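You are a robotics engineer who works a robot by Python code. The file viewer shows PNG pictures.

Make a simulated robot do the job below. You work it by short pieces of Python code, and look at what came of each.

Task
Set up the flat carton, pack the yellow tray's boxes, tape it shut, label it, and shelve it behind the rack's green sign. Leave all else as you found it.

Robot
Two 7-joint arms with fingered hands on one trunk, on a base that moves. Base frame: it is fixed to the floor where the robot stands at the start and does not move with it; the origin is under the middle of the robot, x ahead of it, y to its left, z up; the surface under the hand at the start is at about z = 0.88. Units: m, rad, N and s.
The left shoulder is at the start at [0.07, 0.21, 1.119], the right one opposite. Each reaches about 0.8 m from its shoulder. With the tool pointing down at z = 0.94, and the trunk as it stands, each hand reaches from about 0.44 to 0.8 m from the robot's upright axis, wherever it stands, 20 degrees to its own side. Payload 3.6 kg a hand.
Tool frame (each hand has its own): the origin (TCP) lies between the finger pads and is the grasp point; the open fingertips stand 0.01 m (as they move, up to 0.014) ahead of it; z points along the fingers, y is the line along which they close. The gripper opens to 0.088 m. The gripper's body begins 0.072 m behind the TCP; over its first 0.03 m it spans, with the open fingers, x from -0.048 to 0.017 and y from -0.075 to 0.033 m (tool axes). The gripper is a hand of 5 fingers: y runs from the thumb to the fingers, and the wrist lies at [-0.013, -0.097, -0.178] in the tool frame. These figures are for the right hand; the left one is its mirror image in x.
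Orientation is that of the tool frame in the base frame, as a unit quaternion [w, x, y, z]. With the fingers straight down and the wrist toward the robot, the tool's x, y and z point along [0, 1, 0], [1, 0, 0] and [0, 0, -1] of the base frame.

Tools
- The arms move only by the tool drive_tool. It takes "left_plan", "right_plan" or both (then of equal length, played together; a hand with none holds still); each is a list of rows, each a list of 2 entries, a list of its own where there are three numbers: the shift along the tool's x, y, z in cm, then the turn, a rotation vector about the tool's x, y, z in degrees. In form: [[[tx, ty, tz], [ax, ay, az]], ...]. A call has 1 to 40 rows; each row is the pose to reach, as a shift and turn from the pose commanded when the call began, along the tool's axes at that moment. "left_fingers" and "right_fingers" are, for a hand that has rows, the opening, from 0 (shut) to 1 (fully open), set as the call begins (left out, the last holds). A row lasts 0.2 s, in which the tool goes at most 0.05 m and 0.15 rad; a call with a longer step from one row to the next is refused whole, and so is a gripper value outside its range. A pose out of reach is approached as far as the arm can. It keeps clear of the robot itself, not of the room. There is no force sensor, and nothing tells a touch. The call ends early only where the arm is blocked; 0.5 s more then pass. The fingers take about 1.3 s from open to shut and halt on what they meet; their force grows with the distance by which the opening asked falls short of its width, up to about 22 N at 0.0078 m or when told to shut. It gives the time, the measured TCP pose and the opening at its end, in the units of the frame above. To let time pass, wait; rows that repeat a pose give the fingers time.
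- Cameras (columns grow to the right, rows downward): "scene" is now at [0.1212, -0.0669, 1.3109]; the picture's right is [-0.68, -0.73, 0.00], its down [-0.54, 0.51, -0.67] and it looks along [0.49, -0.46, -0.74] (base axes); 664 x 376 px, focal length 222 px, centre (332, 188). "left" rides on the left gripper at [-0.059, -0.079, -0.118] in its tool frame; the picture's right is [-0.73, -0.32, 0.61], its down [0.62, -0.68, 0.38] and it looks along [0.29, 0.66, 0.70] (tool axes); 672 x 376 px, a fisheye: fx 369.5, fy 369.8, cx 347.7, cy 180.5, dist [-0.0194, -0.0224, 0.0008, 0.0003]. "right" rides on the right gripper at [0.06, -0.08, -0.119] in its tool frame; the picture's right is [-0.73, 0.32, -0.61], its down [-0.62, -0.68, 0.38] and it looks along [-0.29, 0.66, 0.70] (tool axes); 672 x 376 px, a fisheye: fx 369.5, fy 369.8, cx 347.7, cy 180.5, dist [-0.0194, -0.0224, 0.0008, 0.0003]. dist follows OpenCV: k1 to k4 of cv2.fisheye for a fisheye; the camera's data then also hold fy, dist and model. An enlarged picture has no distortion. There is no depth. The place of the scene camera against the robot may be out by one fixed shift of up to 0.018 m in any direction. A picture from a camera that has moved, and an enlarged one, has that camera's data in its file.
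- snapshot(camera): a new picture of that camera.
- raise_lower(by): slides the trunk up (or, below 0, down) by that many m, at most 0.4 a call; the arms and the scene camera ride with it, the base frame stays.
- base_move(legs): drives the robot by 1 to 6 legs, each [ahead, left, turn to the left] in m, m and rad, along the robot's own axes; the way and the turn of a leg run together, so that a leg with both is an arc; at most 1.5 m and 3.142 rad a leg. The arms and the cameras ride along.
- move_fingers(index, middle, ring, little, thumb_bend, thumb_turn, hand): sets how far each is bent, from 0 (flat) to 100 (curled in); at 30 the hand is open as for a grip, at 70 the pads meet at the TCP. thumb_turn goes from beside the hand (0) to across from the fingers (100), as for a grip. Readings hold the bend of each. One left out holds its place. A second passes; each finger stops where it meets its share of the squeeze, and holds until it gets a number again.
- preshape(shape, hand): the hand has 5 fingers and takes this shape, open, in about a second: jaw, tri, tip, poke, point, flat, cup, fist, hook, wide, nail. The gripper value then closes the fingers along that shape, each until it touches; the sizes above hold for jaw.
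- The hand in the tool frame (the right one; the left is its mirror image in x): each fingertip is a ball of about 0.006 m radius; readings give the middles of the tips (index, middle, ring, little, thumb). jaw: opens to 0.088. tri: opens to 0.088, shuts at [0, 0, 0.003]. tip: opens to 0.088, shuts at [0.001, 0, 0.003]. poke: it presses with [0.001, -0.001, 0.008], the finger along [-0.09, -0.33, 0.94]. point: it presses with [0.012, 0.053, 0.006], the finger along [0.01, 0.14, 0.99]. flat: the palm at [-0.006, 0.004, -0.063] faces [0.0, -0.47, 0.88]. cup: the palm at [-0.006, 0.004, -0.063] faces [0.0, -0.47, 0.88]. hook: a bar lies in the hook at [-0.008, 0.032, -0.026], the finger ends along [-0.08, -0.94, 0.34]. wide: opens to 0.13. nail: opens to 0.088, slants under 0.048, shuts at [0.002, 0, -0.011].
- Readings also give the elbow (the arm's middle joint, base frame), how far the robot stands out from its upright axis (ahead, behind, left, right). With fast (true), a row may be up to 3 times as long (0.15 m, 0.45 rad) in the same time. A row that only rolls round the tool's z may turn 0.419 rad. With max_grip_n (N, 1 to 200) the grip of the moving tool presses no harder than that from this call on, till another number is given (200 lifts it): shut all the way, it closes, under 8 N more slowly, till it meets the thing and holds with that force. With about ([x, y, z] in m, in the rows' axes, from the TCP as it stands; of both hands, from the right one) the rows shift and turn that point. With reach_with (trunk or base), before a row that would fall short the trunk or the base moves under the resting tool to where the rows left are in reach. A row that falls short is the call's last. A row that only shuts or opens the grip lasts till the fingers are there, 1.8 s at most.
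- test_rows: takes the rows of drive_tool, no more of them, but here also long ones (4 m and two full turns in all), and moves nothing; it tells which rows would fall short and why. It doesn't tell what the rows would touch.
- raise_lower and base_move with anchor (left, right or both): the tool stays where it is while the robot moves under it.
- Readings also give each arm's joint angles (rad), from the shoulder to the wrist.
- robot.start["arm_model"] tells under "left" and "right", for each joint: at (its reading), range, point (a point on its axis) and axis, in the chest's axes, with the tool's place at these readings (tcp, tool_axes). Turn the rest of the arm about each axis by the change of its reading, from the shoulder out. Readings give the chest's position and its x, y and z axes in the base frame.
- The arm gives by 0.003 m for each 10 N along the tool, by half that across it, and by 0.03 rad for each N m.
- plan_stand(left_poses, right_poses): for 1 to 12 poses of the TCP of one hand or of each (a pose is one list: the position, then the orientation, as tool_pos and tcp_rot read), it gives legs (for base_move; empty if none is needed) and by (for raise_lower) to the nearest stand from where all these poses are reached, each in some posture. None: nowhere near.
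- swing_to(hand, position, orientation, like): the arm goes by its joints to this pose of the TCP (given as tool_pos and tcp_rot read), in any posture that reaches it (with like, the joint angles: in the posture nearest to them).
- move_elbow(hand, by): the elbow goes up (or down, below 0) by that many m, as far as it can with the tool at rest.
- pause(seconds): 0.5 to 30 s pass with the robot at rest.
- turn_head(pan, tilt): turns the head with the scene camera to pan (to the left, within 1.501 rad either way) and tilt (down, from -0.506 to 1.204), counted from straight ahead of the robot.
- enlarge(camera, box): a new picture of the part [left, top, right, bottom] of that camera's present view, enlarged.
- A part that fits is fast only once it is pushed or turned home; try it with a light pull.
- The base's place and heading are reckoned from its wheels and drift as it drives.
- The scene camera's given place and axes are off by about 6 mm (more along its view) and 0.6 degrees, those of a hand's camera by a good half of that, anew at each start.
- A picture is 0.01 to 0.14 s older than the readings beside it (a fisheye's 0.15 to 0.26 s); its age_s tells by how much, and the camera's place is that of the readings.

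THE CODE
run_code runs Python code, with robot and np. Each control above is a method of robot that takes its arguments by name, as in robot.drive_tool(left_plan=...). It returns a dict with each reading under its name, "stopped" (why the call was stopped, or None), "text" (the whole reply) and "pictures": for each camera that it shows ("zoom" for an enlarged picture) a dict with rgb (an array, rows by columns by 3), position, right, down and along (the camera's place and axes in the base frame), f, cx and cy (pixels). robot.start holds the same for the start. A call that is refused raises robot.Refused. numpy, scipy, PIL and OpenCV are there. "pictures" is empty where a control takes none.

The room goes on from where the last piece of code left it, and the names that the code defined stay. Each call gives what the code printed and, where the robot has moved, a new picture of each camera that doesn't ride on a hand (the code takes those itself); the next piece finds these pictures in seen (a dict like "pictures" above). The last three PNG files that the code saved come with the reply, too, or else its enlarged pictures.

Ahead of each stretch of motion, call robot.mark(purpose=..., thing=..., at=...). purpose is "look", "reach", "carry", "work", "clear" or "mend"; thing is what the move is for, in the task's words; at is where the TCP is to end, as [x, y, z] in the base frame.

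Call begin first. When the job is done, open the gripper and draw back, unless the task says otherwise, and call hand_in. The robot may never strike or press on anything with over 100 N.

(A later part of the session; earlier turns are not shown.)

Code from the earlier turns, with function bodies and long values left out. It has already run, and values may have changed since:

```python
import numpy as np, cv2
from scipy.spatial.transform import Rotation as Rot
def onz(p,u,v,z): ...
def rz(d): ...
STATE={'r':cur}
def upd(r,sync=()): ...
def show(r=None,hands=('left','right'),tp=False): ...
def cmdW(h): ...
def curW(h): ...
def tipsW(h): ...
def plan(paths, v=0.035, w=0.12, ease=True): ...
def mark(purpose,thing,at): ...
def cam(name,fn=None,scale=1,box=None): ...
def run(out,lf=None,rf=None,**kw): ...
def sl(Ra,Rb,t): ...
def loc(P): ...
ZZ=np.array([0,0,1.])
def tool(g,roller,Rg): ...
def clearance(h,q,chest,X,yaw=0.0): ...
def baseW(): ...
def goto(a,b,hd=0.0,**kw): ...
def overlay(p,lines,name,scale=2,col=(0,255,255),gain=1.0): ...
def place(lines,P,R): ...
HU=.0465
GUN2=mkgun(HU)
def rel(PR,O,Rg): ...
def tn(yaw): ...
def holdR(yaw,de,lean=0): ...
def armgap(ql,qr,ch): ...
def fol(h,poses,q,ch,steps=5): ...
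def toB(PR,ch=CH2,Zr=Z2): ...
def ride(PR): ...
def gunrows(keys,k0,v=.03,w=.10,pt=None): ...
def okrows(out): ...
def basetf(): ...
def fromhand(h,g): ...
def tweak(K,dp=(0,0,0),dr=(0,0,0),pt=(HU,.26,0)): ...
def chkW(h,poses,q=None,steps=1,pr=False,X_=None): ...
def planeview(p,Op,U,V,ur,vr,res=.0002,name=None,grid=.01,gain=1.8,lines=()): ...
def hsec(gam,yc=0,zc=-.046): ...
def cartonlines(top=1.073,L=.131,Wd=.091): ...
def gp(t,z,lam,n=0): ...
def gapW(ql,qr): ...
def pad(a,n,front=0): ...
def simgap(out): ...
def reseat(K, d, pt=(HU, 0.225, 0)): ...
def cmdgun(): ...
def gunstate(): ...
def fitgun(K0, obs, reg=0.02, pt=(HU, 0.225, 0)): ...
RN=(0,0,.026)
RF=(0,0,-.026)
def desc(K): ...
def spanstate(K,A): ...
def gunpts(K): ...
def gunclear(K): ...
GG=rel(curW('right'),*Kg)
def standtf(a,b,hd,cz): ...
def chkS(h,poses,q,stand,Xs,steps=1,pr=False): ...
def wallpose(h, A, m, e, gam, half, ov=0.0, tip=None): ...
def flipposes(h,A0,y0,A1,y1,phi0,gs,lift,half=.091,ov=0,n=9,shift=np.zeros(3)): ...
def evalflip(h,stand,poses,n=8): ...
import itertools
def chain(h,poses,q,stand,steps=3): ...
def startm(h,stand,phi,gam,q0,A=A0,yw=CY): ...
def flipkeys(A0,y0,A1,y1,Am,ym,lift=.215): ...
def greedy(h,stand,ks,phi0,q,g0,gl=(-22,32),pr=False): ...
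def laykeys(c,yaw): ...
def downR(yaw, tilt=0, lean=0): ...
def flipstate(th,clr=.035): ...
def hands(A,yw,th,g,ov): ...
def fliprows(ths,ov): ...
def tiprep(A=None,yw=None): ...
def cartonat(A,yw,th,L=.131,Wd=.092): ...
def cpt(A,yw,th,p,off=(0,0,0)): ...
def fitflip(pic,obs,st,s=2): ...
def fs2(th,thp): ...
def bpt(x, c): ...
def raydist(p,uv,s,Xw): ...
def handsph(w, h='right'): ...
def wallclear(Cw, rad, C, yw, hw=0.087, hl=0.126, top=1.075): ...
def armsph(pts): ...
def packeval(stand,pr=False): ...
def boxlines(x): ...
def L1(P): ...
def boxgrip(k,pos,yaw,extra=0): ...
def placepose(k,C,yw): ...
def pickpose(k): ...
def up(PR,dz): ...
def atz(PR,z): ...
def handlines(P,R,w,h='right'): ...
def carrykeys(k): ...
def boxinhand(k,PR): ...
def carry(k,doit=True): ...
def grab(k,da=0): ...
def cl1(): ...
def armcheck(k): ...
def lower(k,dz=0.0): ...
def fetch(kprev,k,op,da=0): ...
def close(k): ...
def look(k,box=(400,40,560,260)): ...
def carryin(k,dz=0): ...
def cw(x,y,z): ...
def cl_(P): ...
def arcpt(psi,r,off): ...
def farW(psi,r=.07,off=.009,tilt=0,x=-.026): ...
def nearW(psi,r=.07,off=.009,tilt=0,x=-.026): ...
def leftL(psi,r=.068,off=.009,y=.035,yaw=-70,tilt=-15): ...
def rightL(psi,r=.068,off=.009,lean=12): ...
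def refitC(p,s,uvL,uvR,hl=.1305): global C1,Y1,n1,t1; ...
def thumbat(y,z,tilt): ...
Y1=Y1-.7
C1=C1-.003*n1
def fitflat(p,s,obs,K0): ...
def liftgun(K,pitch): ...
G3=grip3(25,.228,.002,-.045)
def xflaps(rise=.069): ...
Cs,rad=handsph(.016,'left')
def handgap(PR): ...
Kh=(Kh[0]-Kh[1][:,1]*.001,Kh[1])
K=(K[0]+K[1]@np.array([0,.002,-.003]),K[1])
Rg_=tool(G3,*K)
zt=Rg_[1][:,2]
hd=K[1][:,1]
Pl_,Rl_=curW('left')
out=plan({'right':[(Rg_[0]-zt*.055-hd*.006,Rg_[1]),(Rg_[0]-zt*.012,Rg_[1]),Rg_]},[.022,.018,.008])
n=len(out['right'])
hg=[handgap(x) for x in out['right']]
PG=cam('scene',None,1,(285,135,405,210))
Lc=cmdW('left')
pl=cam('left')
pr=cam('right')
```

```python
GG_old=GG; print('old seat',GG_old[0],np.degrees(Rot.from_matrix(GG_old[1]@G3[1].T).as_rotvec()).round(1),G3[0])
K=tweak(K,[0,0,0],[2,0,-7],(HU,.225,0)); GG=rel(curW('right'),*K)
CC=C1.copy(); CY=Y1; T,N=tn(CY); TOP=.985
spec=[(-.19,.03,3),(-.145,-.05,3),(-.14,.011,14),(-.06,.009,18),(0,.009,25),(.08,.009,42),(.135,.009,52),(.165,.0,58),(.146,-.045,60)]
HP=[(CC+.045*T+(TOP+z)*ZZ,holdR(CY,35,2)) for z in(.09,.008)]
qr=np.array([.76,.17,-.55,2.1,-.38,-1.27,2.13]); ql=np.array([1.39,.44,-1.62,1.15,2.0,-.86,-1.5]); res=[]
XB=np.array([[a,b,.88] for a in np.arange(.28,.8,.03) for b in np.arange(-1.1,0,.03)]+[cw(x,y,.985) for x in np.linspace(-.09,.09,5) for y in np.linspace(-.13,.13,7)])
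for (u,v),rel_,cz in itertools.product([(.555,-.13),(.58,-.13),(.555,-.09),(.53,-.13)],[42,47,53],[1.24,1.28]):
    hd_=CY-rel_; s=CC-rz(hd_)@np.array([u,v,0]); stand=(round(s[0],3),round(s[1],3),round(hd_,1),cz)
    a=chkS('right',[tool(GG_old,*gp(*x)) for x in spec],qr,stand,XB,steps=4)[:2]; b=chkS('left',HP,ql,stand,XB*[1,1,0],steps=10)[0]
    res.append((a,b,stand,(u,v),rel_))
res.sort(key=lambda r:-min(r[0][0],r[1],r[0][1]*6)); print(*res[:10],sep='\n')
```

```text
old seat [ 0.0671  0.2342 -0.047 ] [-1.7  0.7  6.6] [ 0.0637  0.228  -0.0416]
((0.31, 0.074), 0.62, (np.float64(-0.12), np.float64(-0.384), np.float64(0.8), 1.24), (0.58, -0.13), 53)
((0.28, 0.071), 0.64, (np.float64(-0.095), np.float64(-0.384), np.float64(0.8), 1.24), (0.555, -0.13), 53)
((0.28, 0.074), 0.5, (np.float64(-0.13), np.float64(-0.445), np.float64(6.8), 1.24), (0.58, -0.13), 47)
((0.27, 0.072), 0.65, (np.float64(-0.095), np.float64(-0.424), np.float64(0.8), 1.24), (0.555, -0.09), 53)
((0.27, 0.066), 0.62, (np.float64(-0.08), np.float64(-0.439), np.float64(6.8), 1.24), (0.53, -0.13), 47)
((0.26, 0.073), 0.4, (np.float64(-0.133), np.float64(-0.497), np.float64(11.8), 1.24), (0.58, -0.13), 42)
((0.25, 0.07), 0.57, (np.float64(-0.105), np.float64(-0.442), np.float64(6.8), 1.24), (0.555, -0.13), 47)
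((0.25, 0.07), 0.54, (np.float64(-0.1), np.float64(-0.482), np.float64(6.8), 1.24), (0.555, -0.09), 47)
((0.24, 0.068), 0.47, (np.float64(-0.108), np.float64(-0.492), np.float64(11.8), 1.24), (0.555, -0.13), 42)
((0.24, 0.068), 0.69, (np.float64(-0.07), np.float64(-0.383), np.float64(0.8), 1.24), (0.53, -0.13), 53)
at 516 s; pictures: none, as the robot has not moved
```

```python
TS=(-.105,-.40,2,1.24); f_,fx_,ch_=standtf(*TS); b0,h0=baseW(); Zr=rz(np.degrees(h0)); B0=b0*[1,1,0]
def here(PRb,dz=0): return B0+Zr@PRb[0]+[0,0,dz],Zr@PRb[1]
Kc=here(f_(gp(-.17,.105,8)),.09); parkL=here(f_((CC+.075*T+.06*N+(TOP+.125)*ZZ,holdR(CY,35,2))),.09); print(Kc[0],parkL[0])
Lc=cmdW('left'); K0=cmdgun()
Lk=[(Lc[0]-Lc[1][:,2]*.045+Kh[1][:,1]*.015,Lc[1]),(np.array([.62,.04,1.14]),sl(Lc[1],parkL[1],.45)),parkL]
ol=plan({'left':Lk},[.02,.04,.04],.13)['left']
rows=gunrows([(K0[0]+[0,0,.03],K0[1]),(np.array([.665,-.38,1.06]),sl(K0[1],Kc[1],.45)),Kc],K0,v=.03,w=.11)
orr=[cmdW('right')]*3+[tool(GG,*k_) for k_ in rows]; n=max(len(ol),len(orr)); out={'left':pad(ol,n),'right':pad(orr,n)}
X=xflaps(); print(len(ol),len(orr),simgap(out)); print(chkW('right',out['right'],steps=2),chkW('left',out['left'],steps=2),okrows(out),[gunclear(k_) for k_ in rows[::2]])
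# the ride
qe=chkW('right',out['right'],steps=2)[2]
for s in np.linspace(0,1,6):
    a_=np.array([b0[0],b0[1],np.degrees(h0)])*(1-s)+s*np.array(TS[:3]); Zs=rz(a_[2]); chs=np.array([a_[0],a_[1],1.33-(.09 if s==1 else 0)])
    Kb=(Zr.T@(Kc[0]-B0),Zr.T@Kc[1]); Kr=(np.array([a_[0],a_[1],-.09 if s==1 else 0])+Zs@Kb[0],Zs@Kb[1])
    print(Kr[0].round(2),gunclear(Kr),clearance('right',qe,chs,X,np.radians(a_[2])))
```

```text
[ 0.6897 -0.3782  1.18  ] [ 0.5808 -0.1506  1.2   ]
24 22 [0.038, 0.051, 0.063, 0.07, 0.074, 0.079, 0.089, 0.105, 0.125, 0.148, 0.172, 0.192, 0.209, 0.22, 0.228, 0.234, 0.236, 0.227, 0.216, 0.204, 0.19, 0.168, 0.139, 0.125]
(0.52, 0.076, array([ 0.9384,  0.3114, -0.3341,  1.5365, -0.2975, -0.736 ,  2.0688])) (0.53, 0.346, array([ 1.6215,  0.5326, -1.5829,  1.5732,  2.1866, -0.8703, -1.6068])) True [0.121, 0.118, 0.116, 0.117, 0.124, 0.136, 0.153, 0.173, 0.193, 0.211]
[ 0.69 -0.38  1.18] 0.211 [0.08, 0.09, 0.3, 0.407]
[ 0.67 -0.43  1.18] 0.175 [0.069, 0.079, 0.279, 0.385]
[ 0.66 -0.47  1.18] 0.142 [0.076, 0.086, 0.266, 0.37]
[ 0.64 -0.52  1.18] 0.121 [0.112, 0.122, 0.262, 0.36]
[ 0.62 -0.56  1.18] 0.118 [0.159, 0.165, 0.262, 0.359]
[ 0.59 -0.61  1.09] 0.039 [0.151, 0.141, 0.179, 0.269]
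at 516 s; pictures: scene
```

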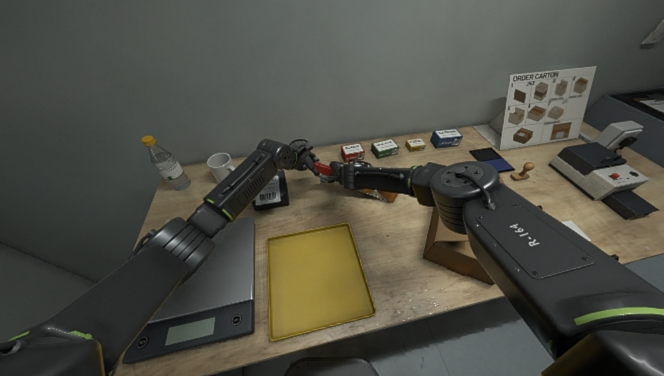

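```python
mark('carry','tape gun',tool(GG,*Kc)[0])
run({h:out[h][:8] for h in out},lf=.82); show(); K=fromhand('right',GG); print(K[0])
PG=cam('scene',None,1,(300,125,430,210)); overlay(PG,place(GUN2,*K),'s.png',2)
pl=cam('left'); overlay(pl,place(GUN2,*K),'l.png',2,gain=1.3)
```

```text
t 518.1 stopped None base [0.0645, -0.0074, -0.276] chest [ 0.0725 -0.0064  1.331 ]
left W [0.6857 0.0019 1.0931] err mm [ 1.7 -2.2 -1.4] deg [ 0.2 -0.1 -0.2] w 0.0696 bend [37.0, 38.0, 37.0, 37.0, 39.0, 98.0] q [0.759, 0.71, -0.688, 1.618, 1.211, -0.915, 0.293] elb [0.4  0.33 1.17]
right W [ 0.7564 -0.1593  1.058 ] err mm [-0.3 -1.7 -0.3] deg [ 0.9 -0.3  0.2] w 0.0056 bend [86.0, 89.0, 87.0, 77.0, 62.0, 100.0] q [1.377, 0.346, -1.792, 1.216, 0.328, -0.517, 1.99] elb [ 0.36 -0.36  1.27]
[ 0.6361 -0.3519  0.9871]
at 518 s; pictures: scene, s.png, l.png
```

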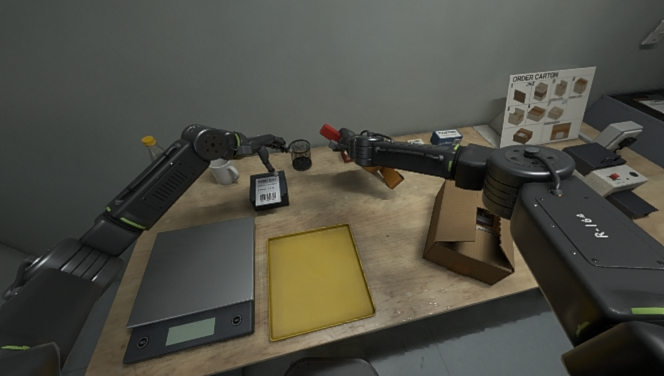

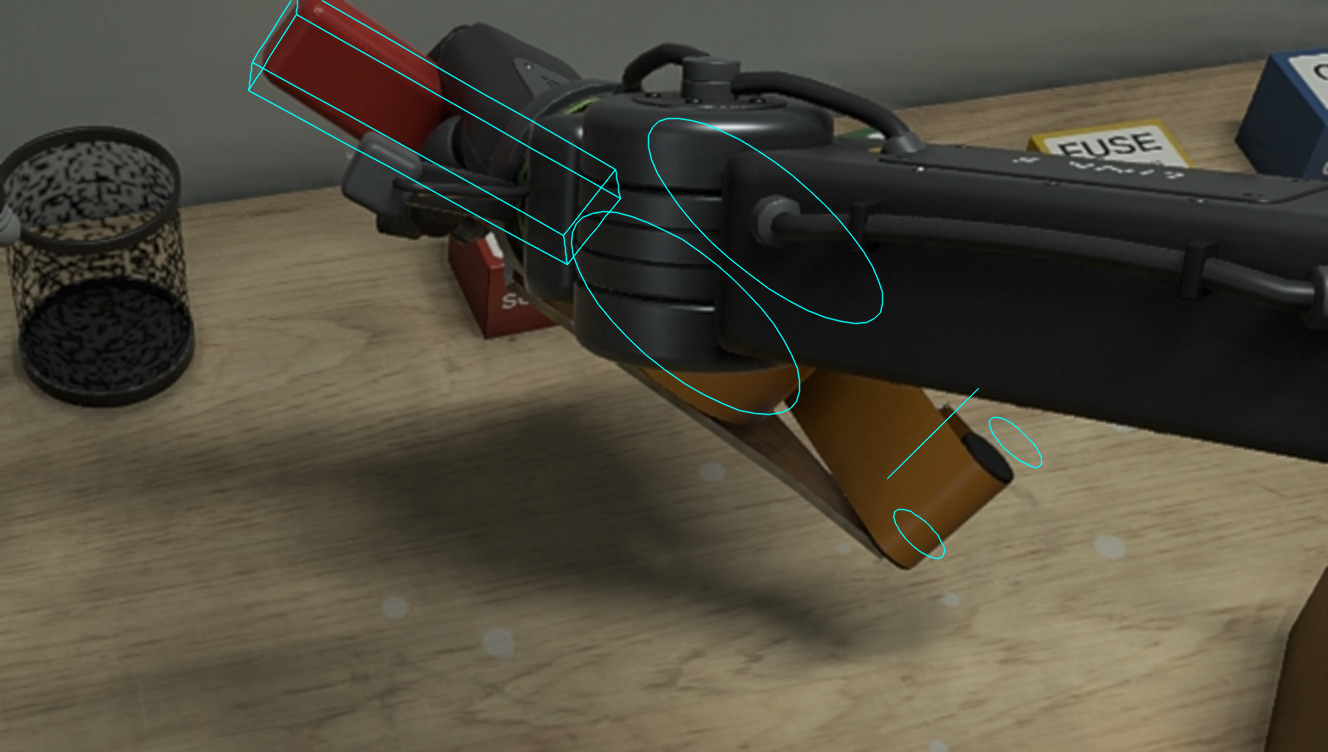

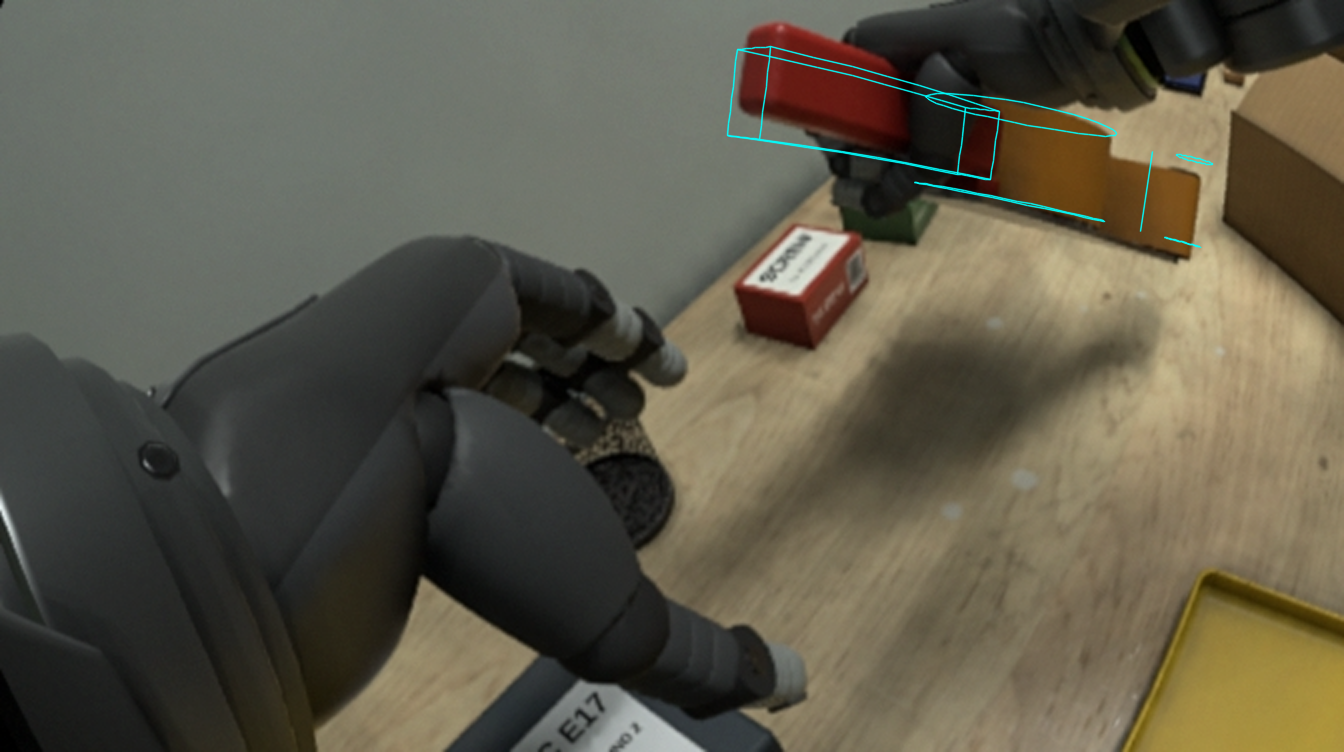

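```python
run({h:out[h][8:] for h in out})
goto(TS[0],TS[1],np.radians(TS[2])); show(); K=fromhand('right',GG)
p=cam('scene'); overlay(p,place(GUN2,*K)+cartonlines(TOP,.1305,.092),'s.png',2)
pl=cam('left'); overlay(pl,place(GUN2,*K)+cartonlines(TOP,.1305,.092),'l.png',2,gain=1.3)
```

```text
t 525.8 stopped None base [-0.1267, -0.3863, -0.006] chest [-0.0967 -0.3973  1.3291]
left W [ 0.4303 -0.4003  1.199 ] err mm [0. 0. 0.] deg [0. 0. 0.] w 0.0696 bend [37.0, 38.0, 37.0, 37.0, 39.0, 98.0] q [1.251, 0.452, -1.044, 1.59, 1.758, -1.203, -1.44] elb [ 0.23 -0.06  1.25]
right W [ 0.6447 -0.5796  1.4098] err mm [0. 0. 0.] deg [0. 0. 0.] w 0.0074 bend [87.0, 90.0, 89.0, 78.0, 80.0, 100.0] q [1.208, 0.663, -0.916, 1.564, -0.265, -0.88, 2.649] elb [ 0.23 -0.76  1.26]
at 526 s; pictures: scene, s.png, l.png
```

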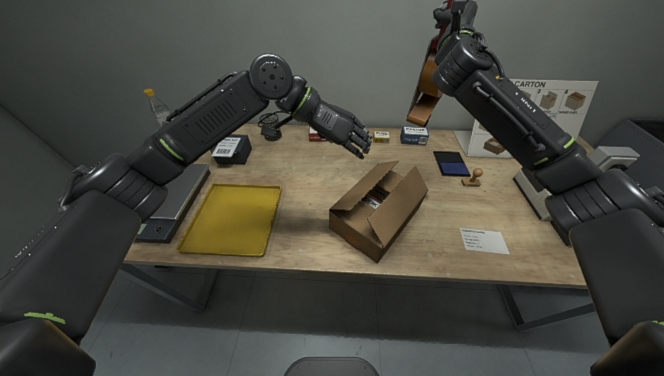

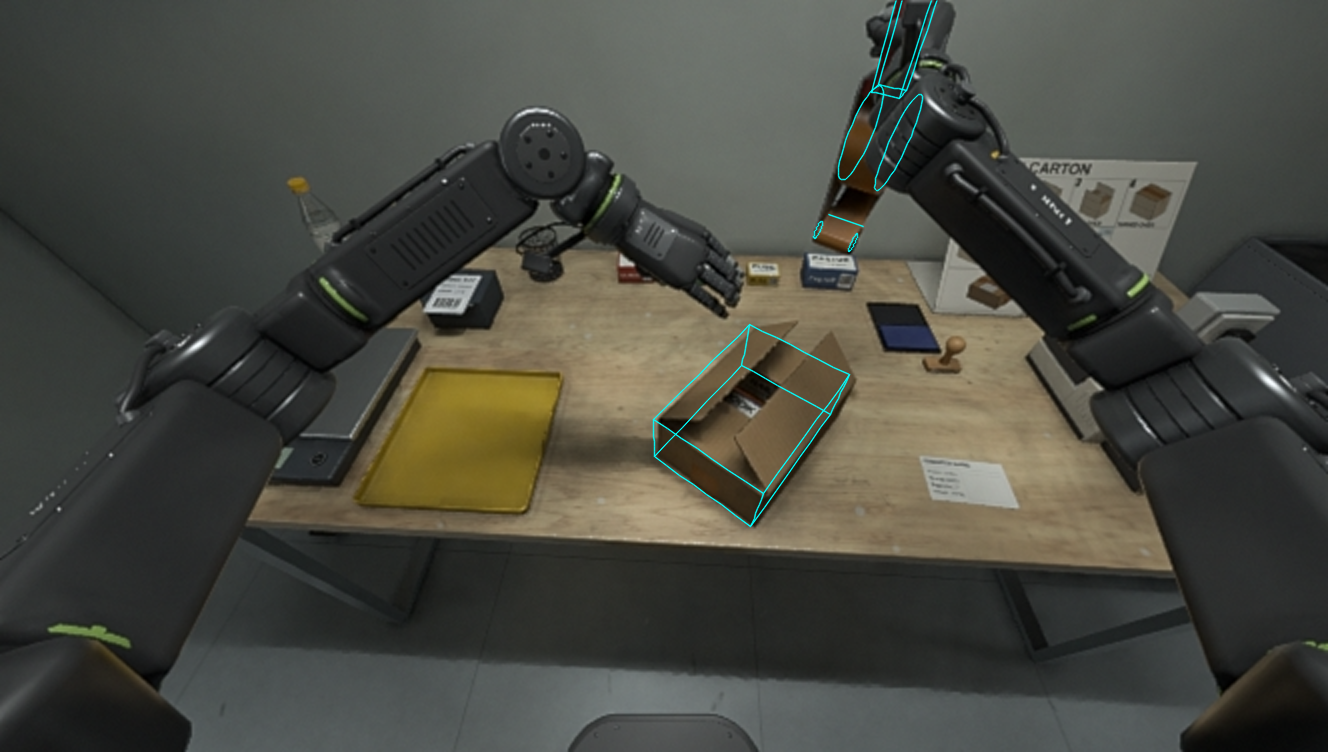

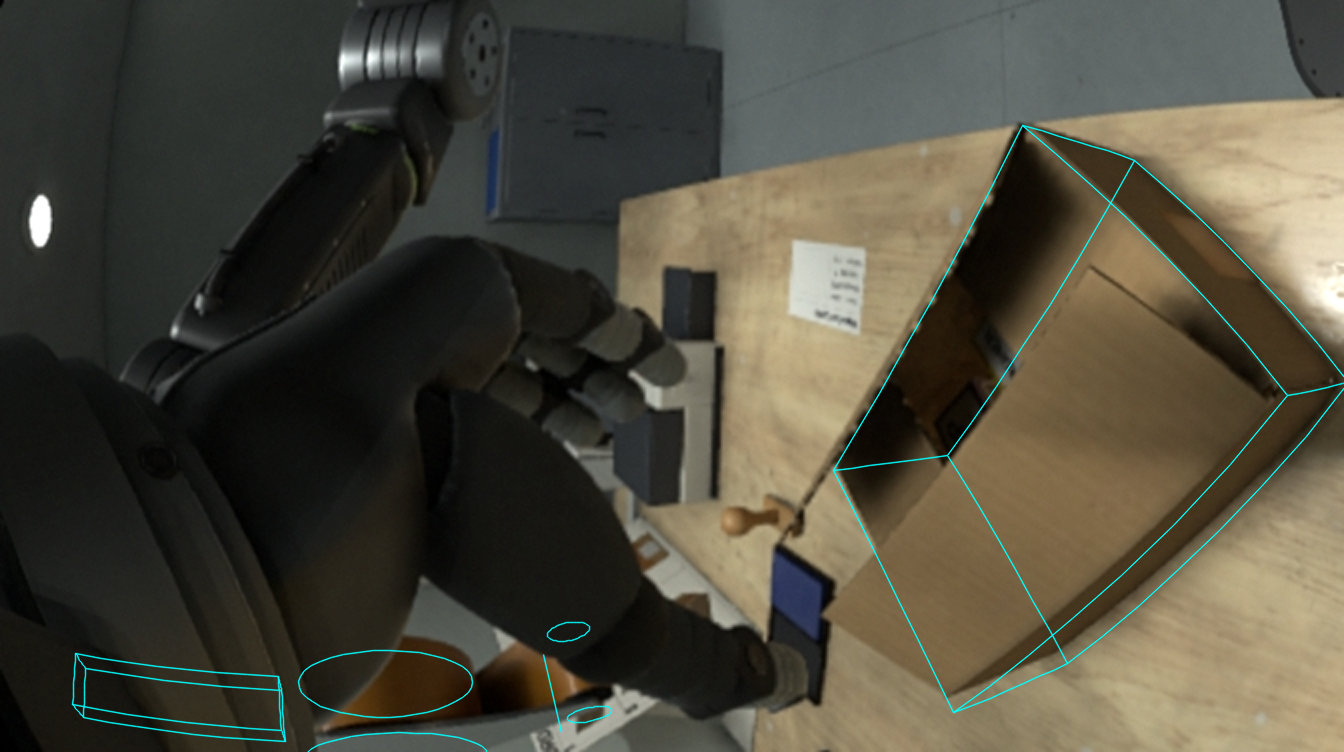

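```python
PG=cam('scene','g.png',2,(385,0,485,135)); PC=cam('scene',None,1,(315,150,440,270)); overlay(PC,cartonlines(TOP,.1305,.092),'c.png',2,gain=1.4)
pl=cam('left',None,1,(150,290,330,376)); overlay(pl,place(GUN2,*K),'l.png',1.5,gain=1.6)
```

```text
at 526 s; pictures: g.png, c.png, l.png
```

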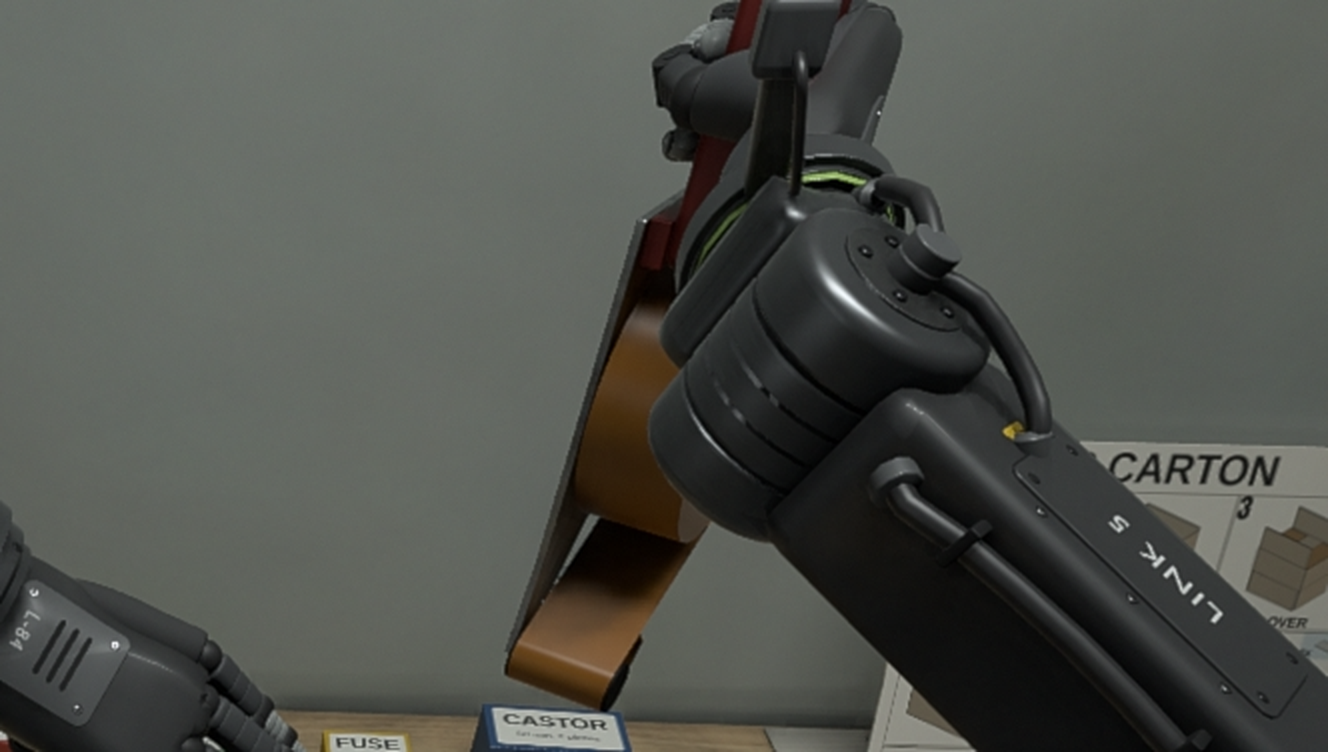

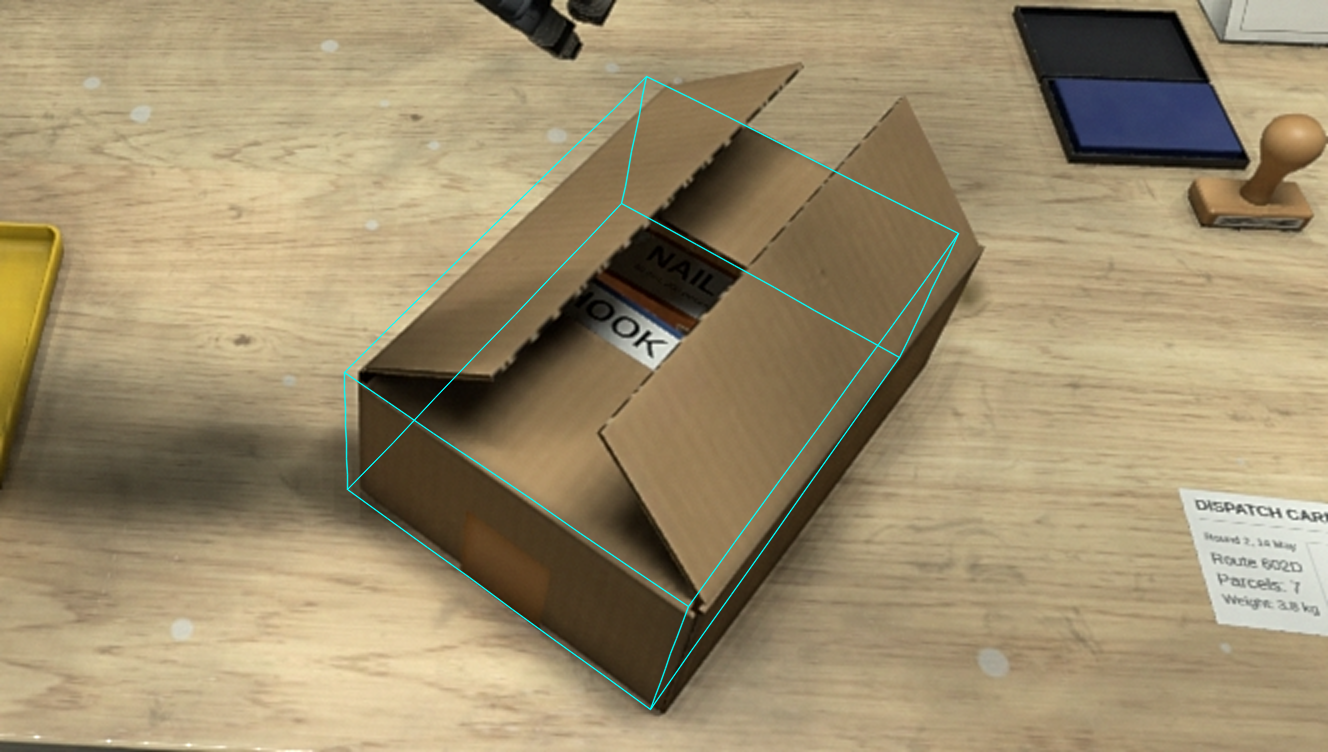

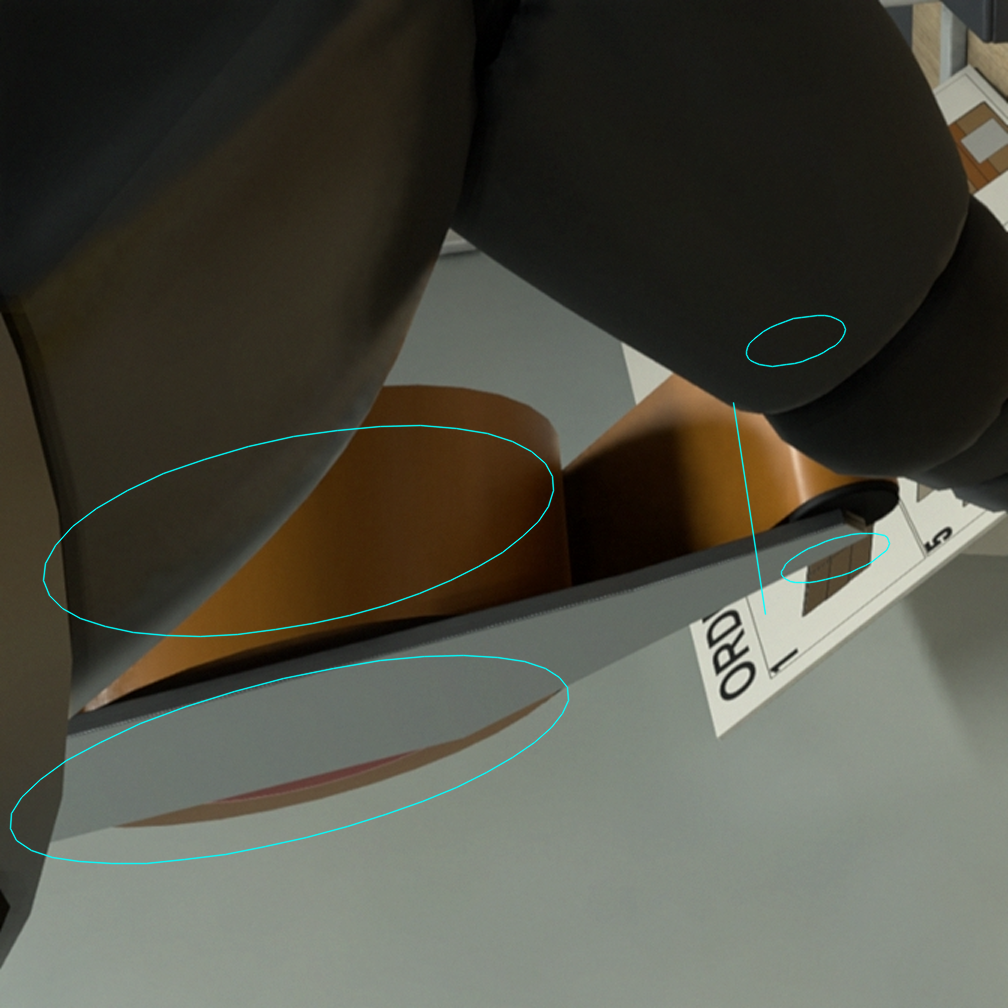

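```python
K=fitgun(K,[(PG,2,(615,687),RN),(PG,2,(516,657),RF),(pl,1.5,(838,505),RF),(pl,1.5,(300,718),(.068,.1,-.0245))],reg=.05); GG=rel(curW('right'),*K)
print('seat',GG[0],np.degrees(Rot.from_matrix(GG[1]@G3[1].T).as_rotvec()).round(1)); desc(K)
overlay(PG,place(GUN2,*K),'g.png',1.5); overlay(pl,place(GUN2,*K),'l.png',1.2,gain=1.6)
pts=[cl_(onz(PC,u/2,v/2,z)) for (u,v),z in[((361,490),.882),((662,713),.882),((360,374),.982),((703,610),.982),((983,249),.982)]]; print(np.round(pts,4))
```

```text
fit [-0.0073  0.0026  0.0002] [-2.1 -1.9 -2.4] res mm [1.2 1.9 0.9 1.6]
seat [ 0.0689  0.2255 -0.0431] [0.7 1.8 9.5]
roller n,t,z [-0.0004 -0.1433  0.1952] lam 5.4 side n,t,z [-0.999  0.026  0.029]
[[ 0.0855 -0.1273  0.882 ]
 [-0.0977 -0.1296  0.882 ]
 [ 0.0867 -0.1252  0.982 ]
 [-0.0974 -0.1265  0.982 ]
 [-0.1056  0.1316  0.982 ]]
at 526 s; pictures: g.png, l.png
```

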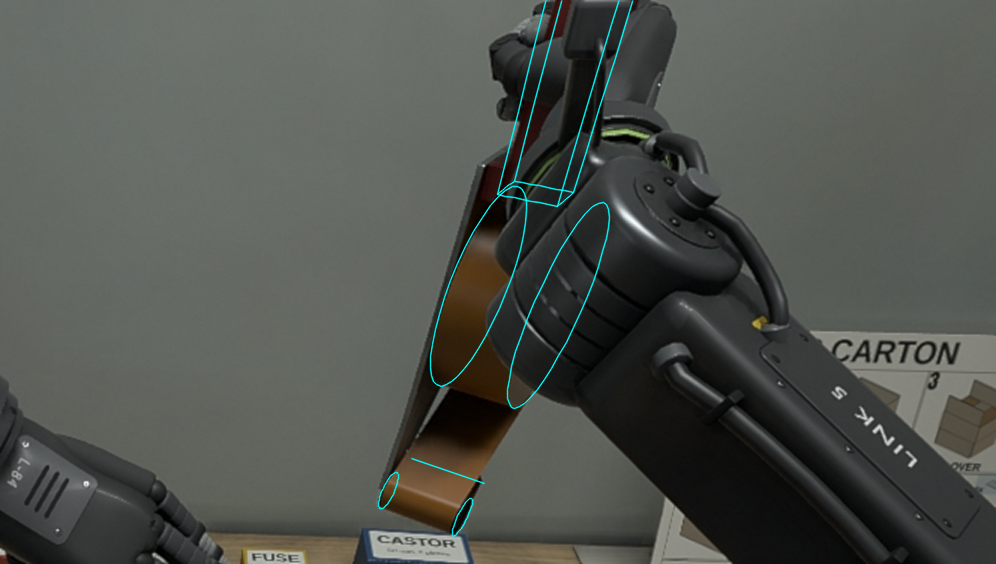

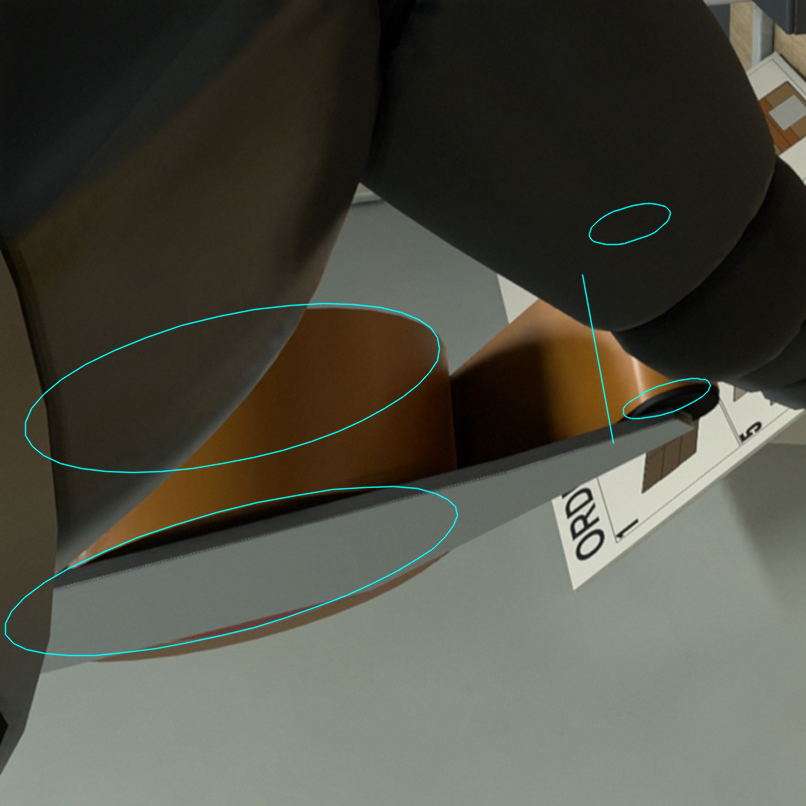

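```python
C1=cw(-.0095,.002,0); Y1=Y1-1.4; t1,n1=tn(Y1); CC=C1.copy(); CY=Y1; T,N=tn(CY); X=xflaps(); desc(K); print(gunclear((K[0]-[0,0,.085],K[1])))
mark('reach','carton flaps',CC+.045*T+TOP*ZZ)
r=robot.raise_lower(by=-.085); upd(r,('left','right')); show(); K=gunstate()
PC=cam('scene',None,1,(315,110,460,260)); overlay(PC,cartonlines(TOP,.130,.092)+place(GUN2,*K),'c.png',2,gain=1.4)
pl=cam('left'); overlay(pl,place(GUN2,*K)+cartonlines(TOP,.130,.092),'l.png',2,gain=1.3)
P,R=curW('left'); print(((tipsW('left')-P)@R).round(4).tolist())
```

```text
roller n,t,z [ 0.0125 -0.1411  0.1952] lam 5.5 side n,t,z [-1.     0.002  0.029]
0.03
t 527.5 stopped None base [-0.1267, -0.3863, -0.006] chest [-0.0956 -0.3966  1.2449]
left W [ 0.4295 -0.3995  1.1148] err mm [0. 0. 0.] deg [0. 0. 0.] w 0.0696 bend [37.0, 38.0, 37.0, 37.0, 39.0, 98.0] q [1.251, 0.452, -1.044, 1.59, 1.756, -1.203, -1.44] elb [ 0.23 -0.06  1.17]
right W [ 0.6442 -0.5777  1.3247] err mm [0. 0. 0.] deg [0. 0. 0.] w 0.0074 bend [87.0, 90.0, 89.0, 78.0, 80.0, 100.0] q [1.206, 0.661, -0.911, 1.564, -0.265, -0.878, 2.646] elb [ 0.23 -0.76  1.17]
roller n,t,z [ 0.0138 -0.1395  0.1101] cmd [ 0.0138 -0.1395  0.1101] lam 5.5 rot err n,t,z [0. 0. 0.] bend [87.0, 90.0, 89.0, 78.0, 80.0, 100.0]
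[[-0.0053, 0.0421, 0.0035], [0.0086, 0.0429, 0.0031], [0.0233, 0.0425, 0.0011], [0.0366, 0.0424, -0.0127], [0.0001, -0.0433, 0.0033]]
at 528 s; pictures: scene, c.png, l.png
```

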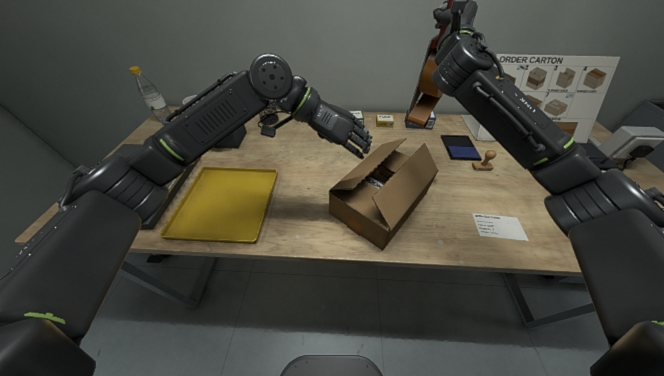

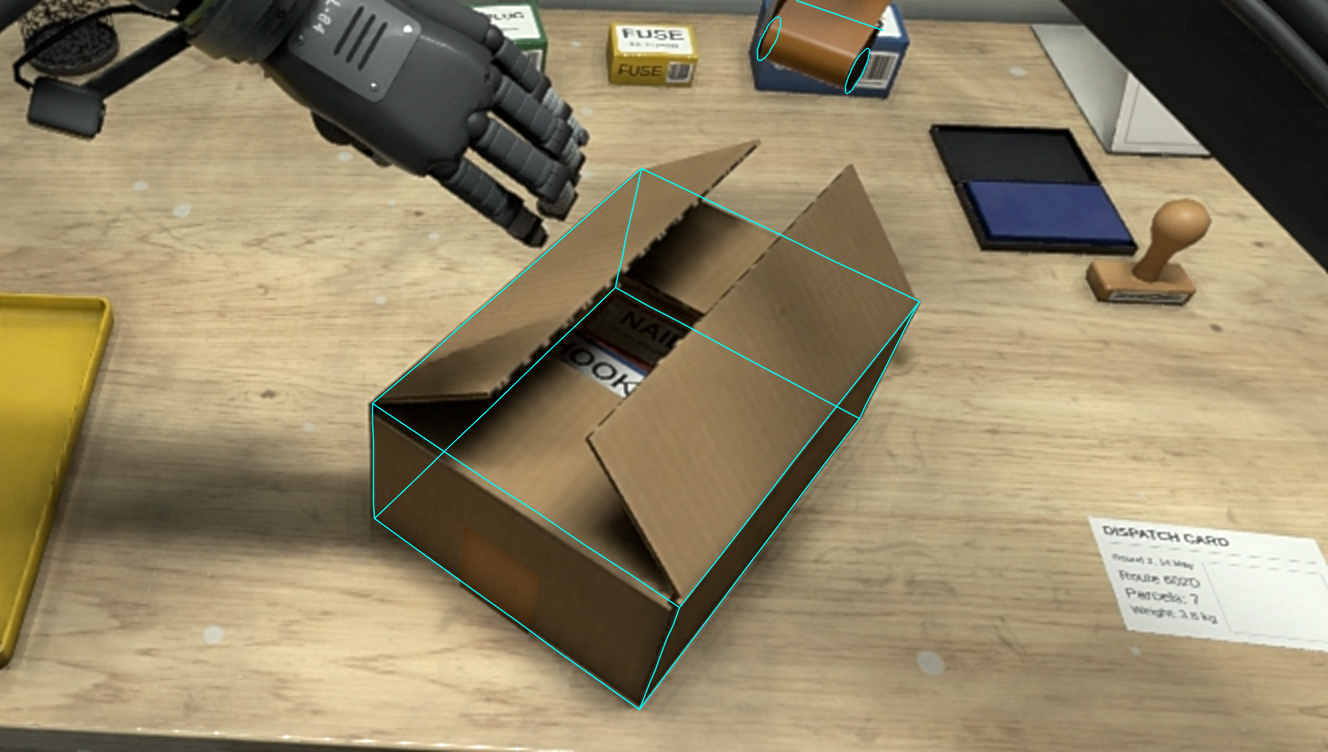

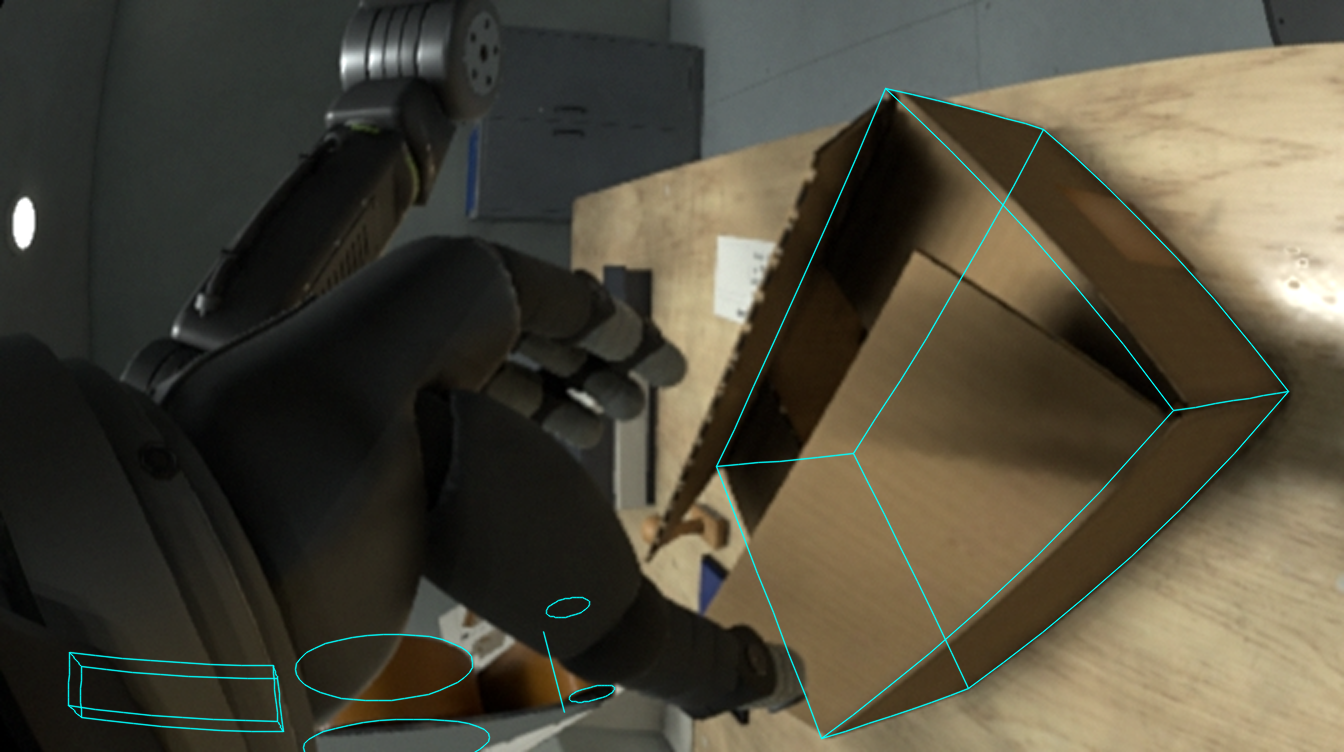

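```python
TH0=.075
def hold(t,z,n=-.003,lean=2.2): R=holdR(CY,35,lean); return CC+t*T+n*N+(TOP+z)*ZZ-R@np.array([0,0,.0033]),R
P,R=hold(TH0,.006); print([(loc(P+R@np.array(x))-[0,0,TOP]).round(4).tolist() for x in([-.0053,.0421,.0035],[.0086,.0429,.0031],[0,-.0433,.0033])])
ol=plan({'left':[hold(TH0,.085),hold(TH0,.05),hold(TH0,.012),hold(TH0,.0025)]},[.03,.02,.016,.006])['left']
rows=gunrows([gp(-.172,.06,4),gp(-.172,-.02,3),gp(-.165,-.052,3)],cmdgun(),v=.018); orr=[tool(GG,*k_) for k_ in rows]
n=max(len(ol),len(orr)); out={'left':pad(ol,n),'right':pad(orr,n)}; print(len(ol),len(orr),simgap(out),chkW('right',out['right'],X_=XB)[:2],chkW('left',out['left'],X_=XB*[1,1,0])[0],[gunclear(k_) for k_ in rows])
assert okrows(out)
mark('work','carton flaps',ol[-1][0]); run(out); show(); print([(loc(x)-[0,0,TOP]).round(4).tolist() for x in tipsW('left')]); K=gunstate()
PC=cam('scene',None,1,(315,110,460,260)); overlay(PC,cartonlines(TOP,.130,.092)+place(GUN2,*K),'c.png',2,gain=1.4)
pl=cam('left'); overlay(pl,place(GUN2,*K)+cartonlines(TOP,.130,.092),'l.png',2,gain=1.3)
```

```text
[[-0.0452, 0.0792, 0.0044], [-0.0457, 0.0681, 0.0127], [0.0403, 0.075, 0.0043]]
10 12 [0.121, 0.113, 0.11, 0.114, 0.115, 0.114, 0.111, 0.105, 0.097, 0.091, 0.084, 0.08] (0.4, 0.061) 0.3 [0.027, 0.024, 0.026, 0.03, 0.034, 0.041, 0.049, 0.054, 0.054, 0.051, 0.049, 0.046]
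t 531.4 stopped None base [-0.1267, -0.3863, -0.006] chest [-0.0985 -0.3965  1.2436]
left W [ 0.3953 -0.4709  0.9956] err mm [ 0.5 -1.2  5.4] deg [-0.2 -0.3 -0.1] w 0.0716 bend [37.0, 38.0, 37.0, 37.0, 38.0, 98.0] q [1.049, 0.332, -1.183, 1.585, 1.564, -0.995, -1.477] elb [ 0.22 -0.09  1.11]
right W [ 0.6613 -0.6162  1.1617] err mm [ 1.5 -0.7 -0.1] deg [ 0.  -0.1  0.1] w 0.0074 bend [87.0, 90.0, 89.0, 78.0, 80.0, 100.0] q [0.672, 0.34, -0.3, 1.374, -0.726, -0.421, 2.569] elb [ 0.19 -0.69  1.03]
[[-0.0458, 0.0773, 0.0063], [-0.0464, 0.0671, 0.0147], [-0.0456, 0.0562, 0.0248], [-0.0448, 0.0534, 0.0437], [0.0404, 0.0747, 0.0077]]
roller n,t,z [ 0.0005 -0.1668 -0.0521] cmd [-0.    -0.165 -0.052] lam 3.0 rot err n,t,z [-0.03 -0.07  0.14] bend [87.0, 90.0, 89.0, 78.0, 80.0, 100.0]
at 531 s; pictures: scene, c.png, l.png
```

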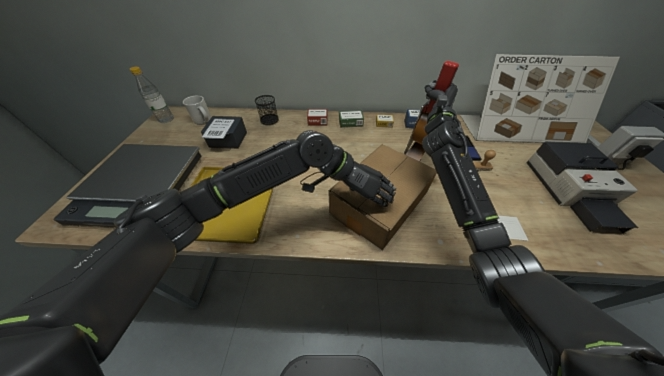

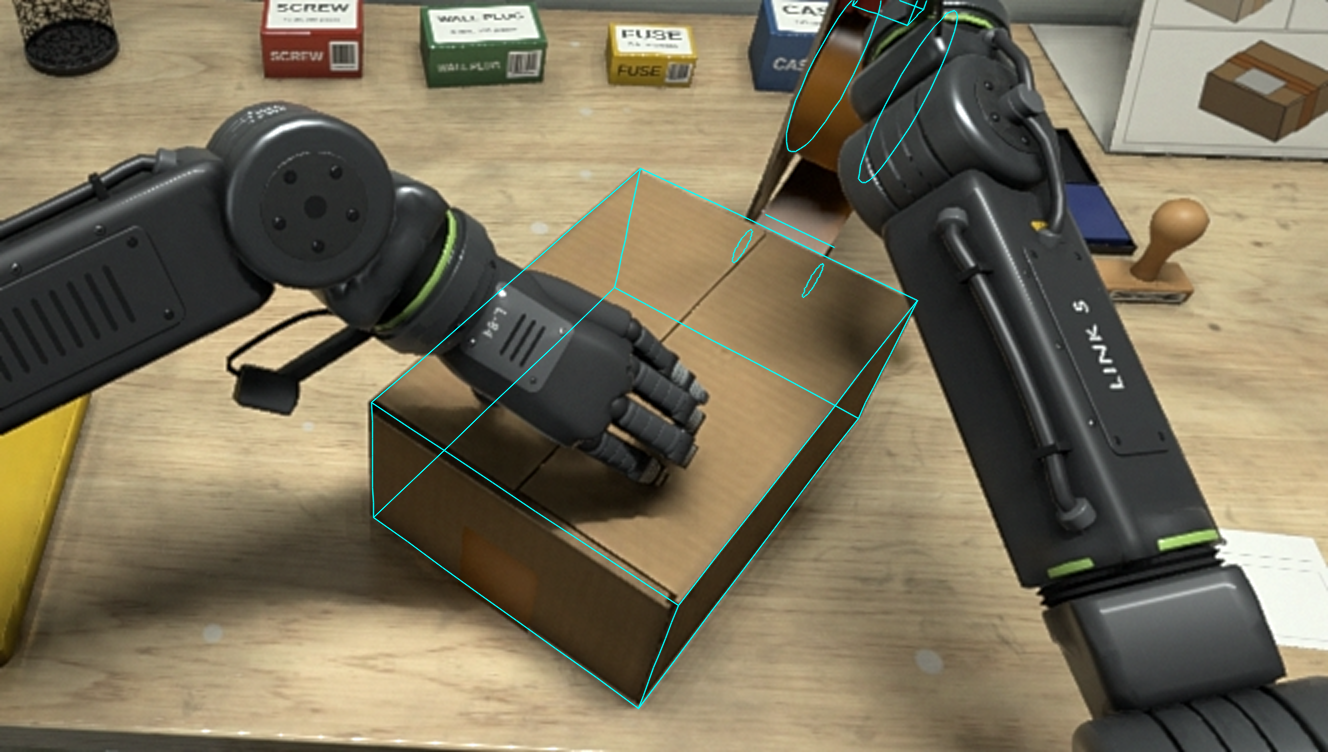

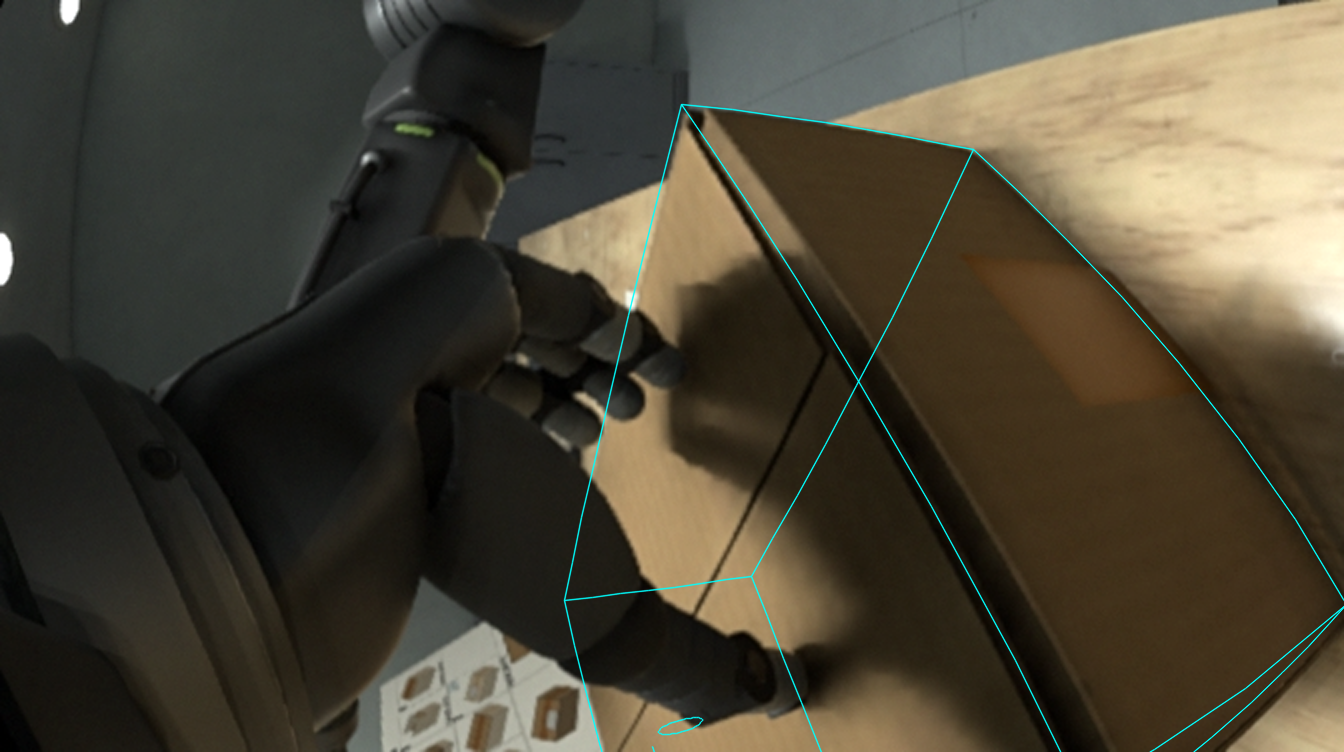

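```python
def gmove(spec,v=.008,w=.08,left=None):
    rows=gunrows([gp(*x) for x in spec],cmdgun(),v=v,w=w,pt=np.zeros(3)); out={'right':[tool(GG,*k_) for k_ in rows]}
    if left is not None: n=max(len(left),len(rows)); out={'right':pad(out['right'],n),'left':pad(left,n)}
    assert okrows(out); run(out); return gunstate()
mark('work','tape',tool(GG,*gp(.146,-.045,60))[0])
K=gmove([(-.146,-.052,3),(-.133,-.052,3)],v=.009)
PC=cam('scene',None,1,(385,60,475,200)); overlay(PC,cartonlines(TOP,.130,.092)+place(GUN2,*K),'c.png',2,gain=1.4)
```

```text
roller n,t,z [-0.     -0.1349 -0.0497] cmd [ 0.    -0.133 -0.052] lam 3.3 rot err n,t,z [-0.35  0.06  0.14] bend [87.0, 90.0, 89.0, 78.0, 79.0, 100.0]
at 533 s; pictures: scene, c.png
```

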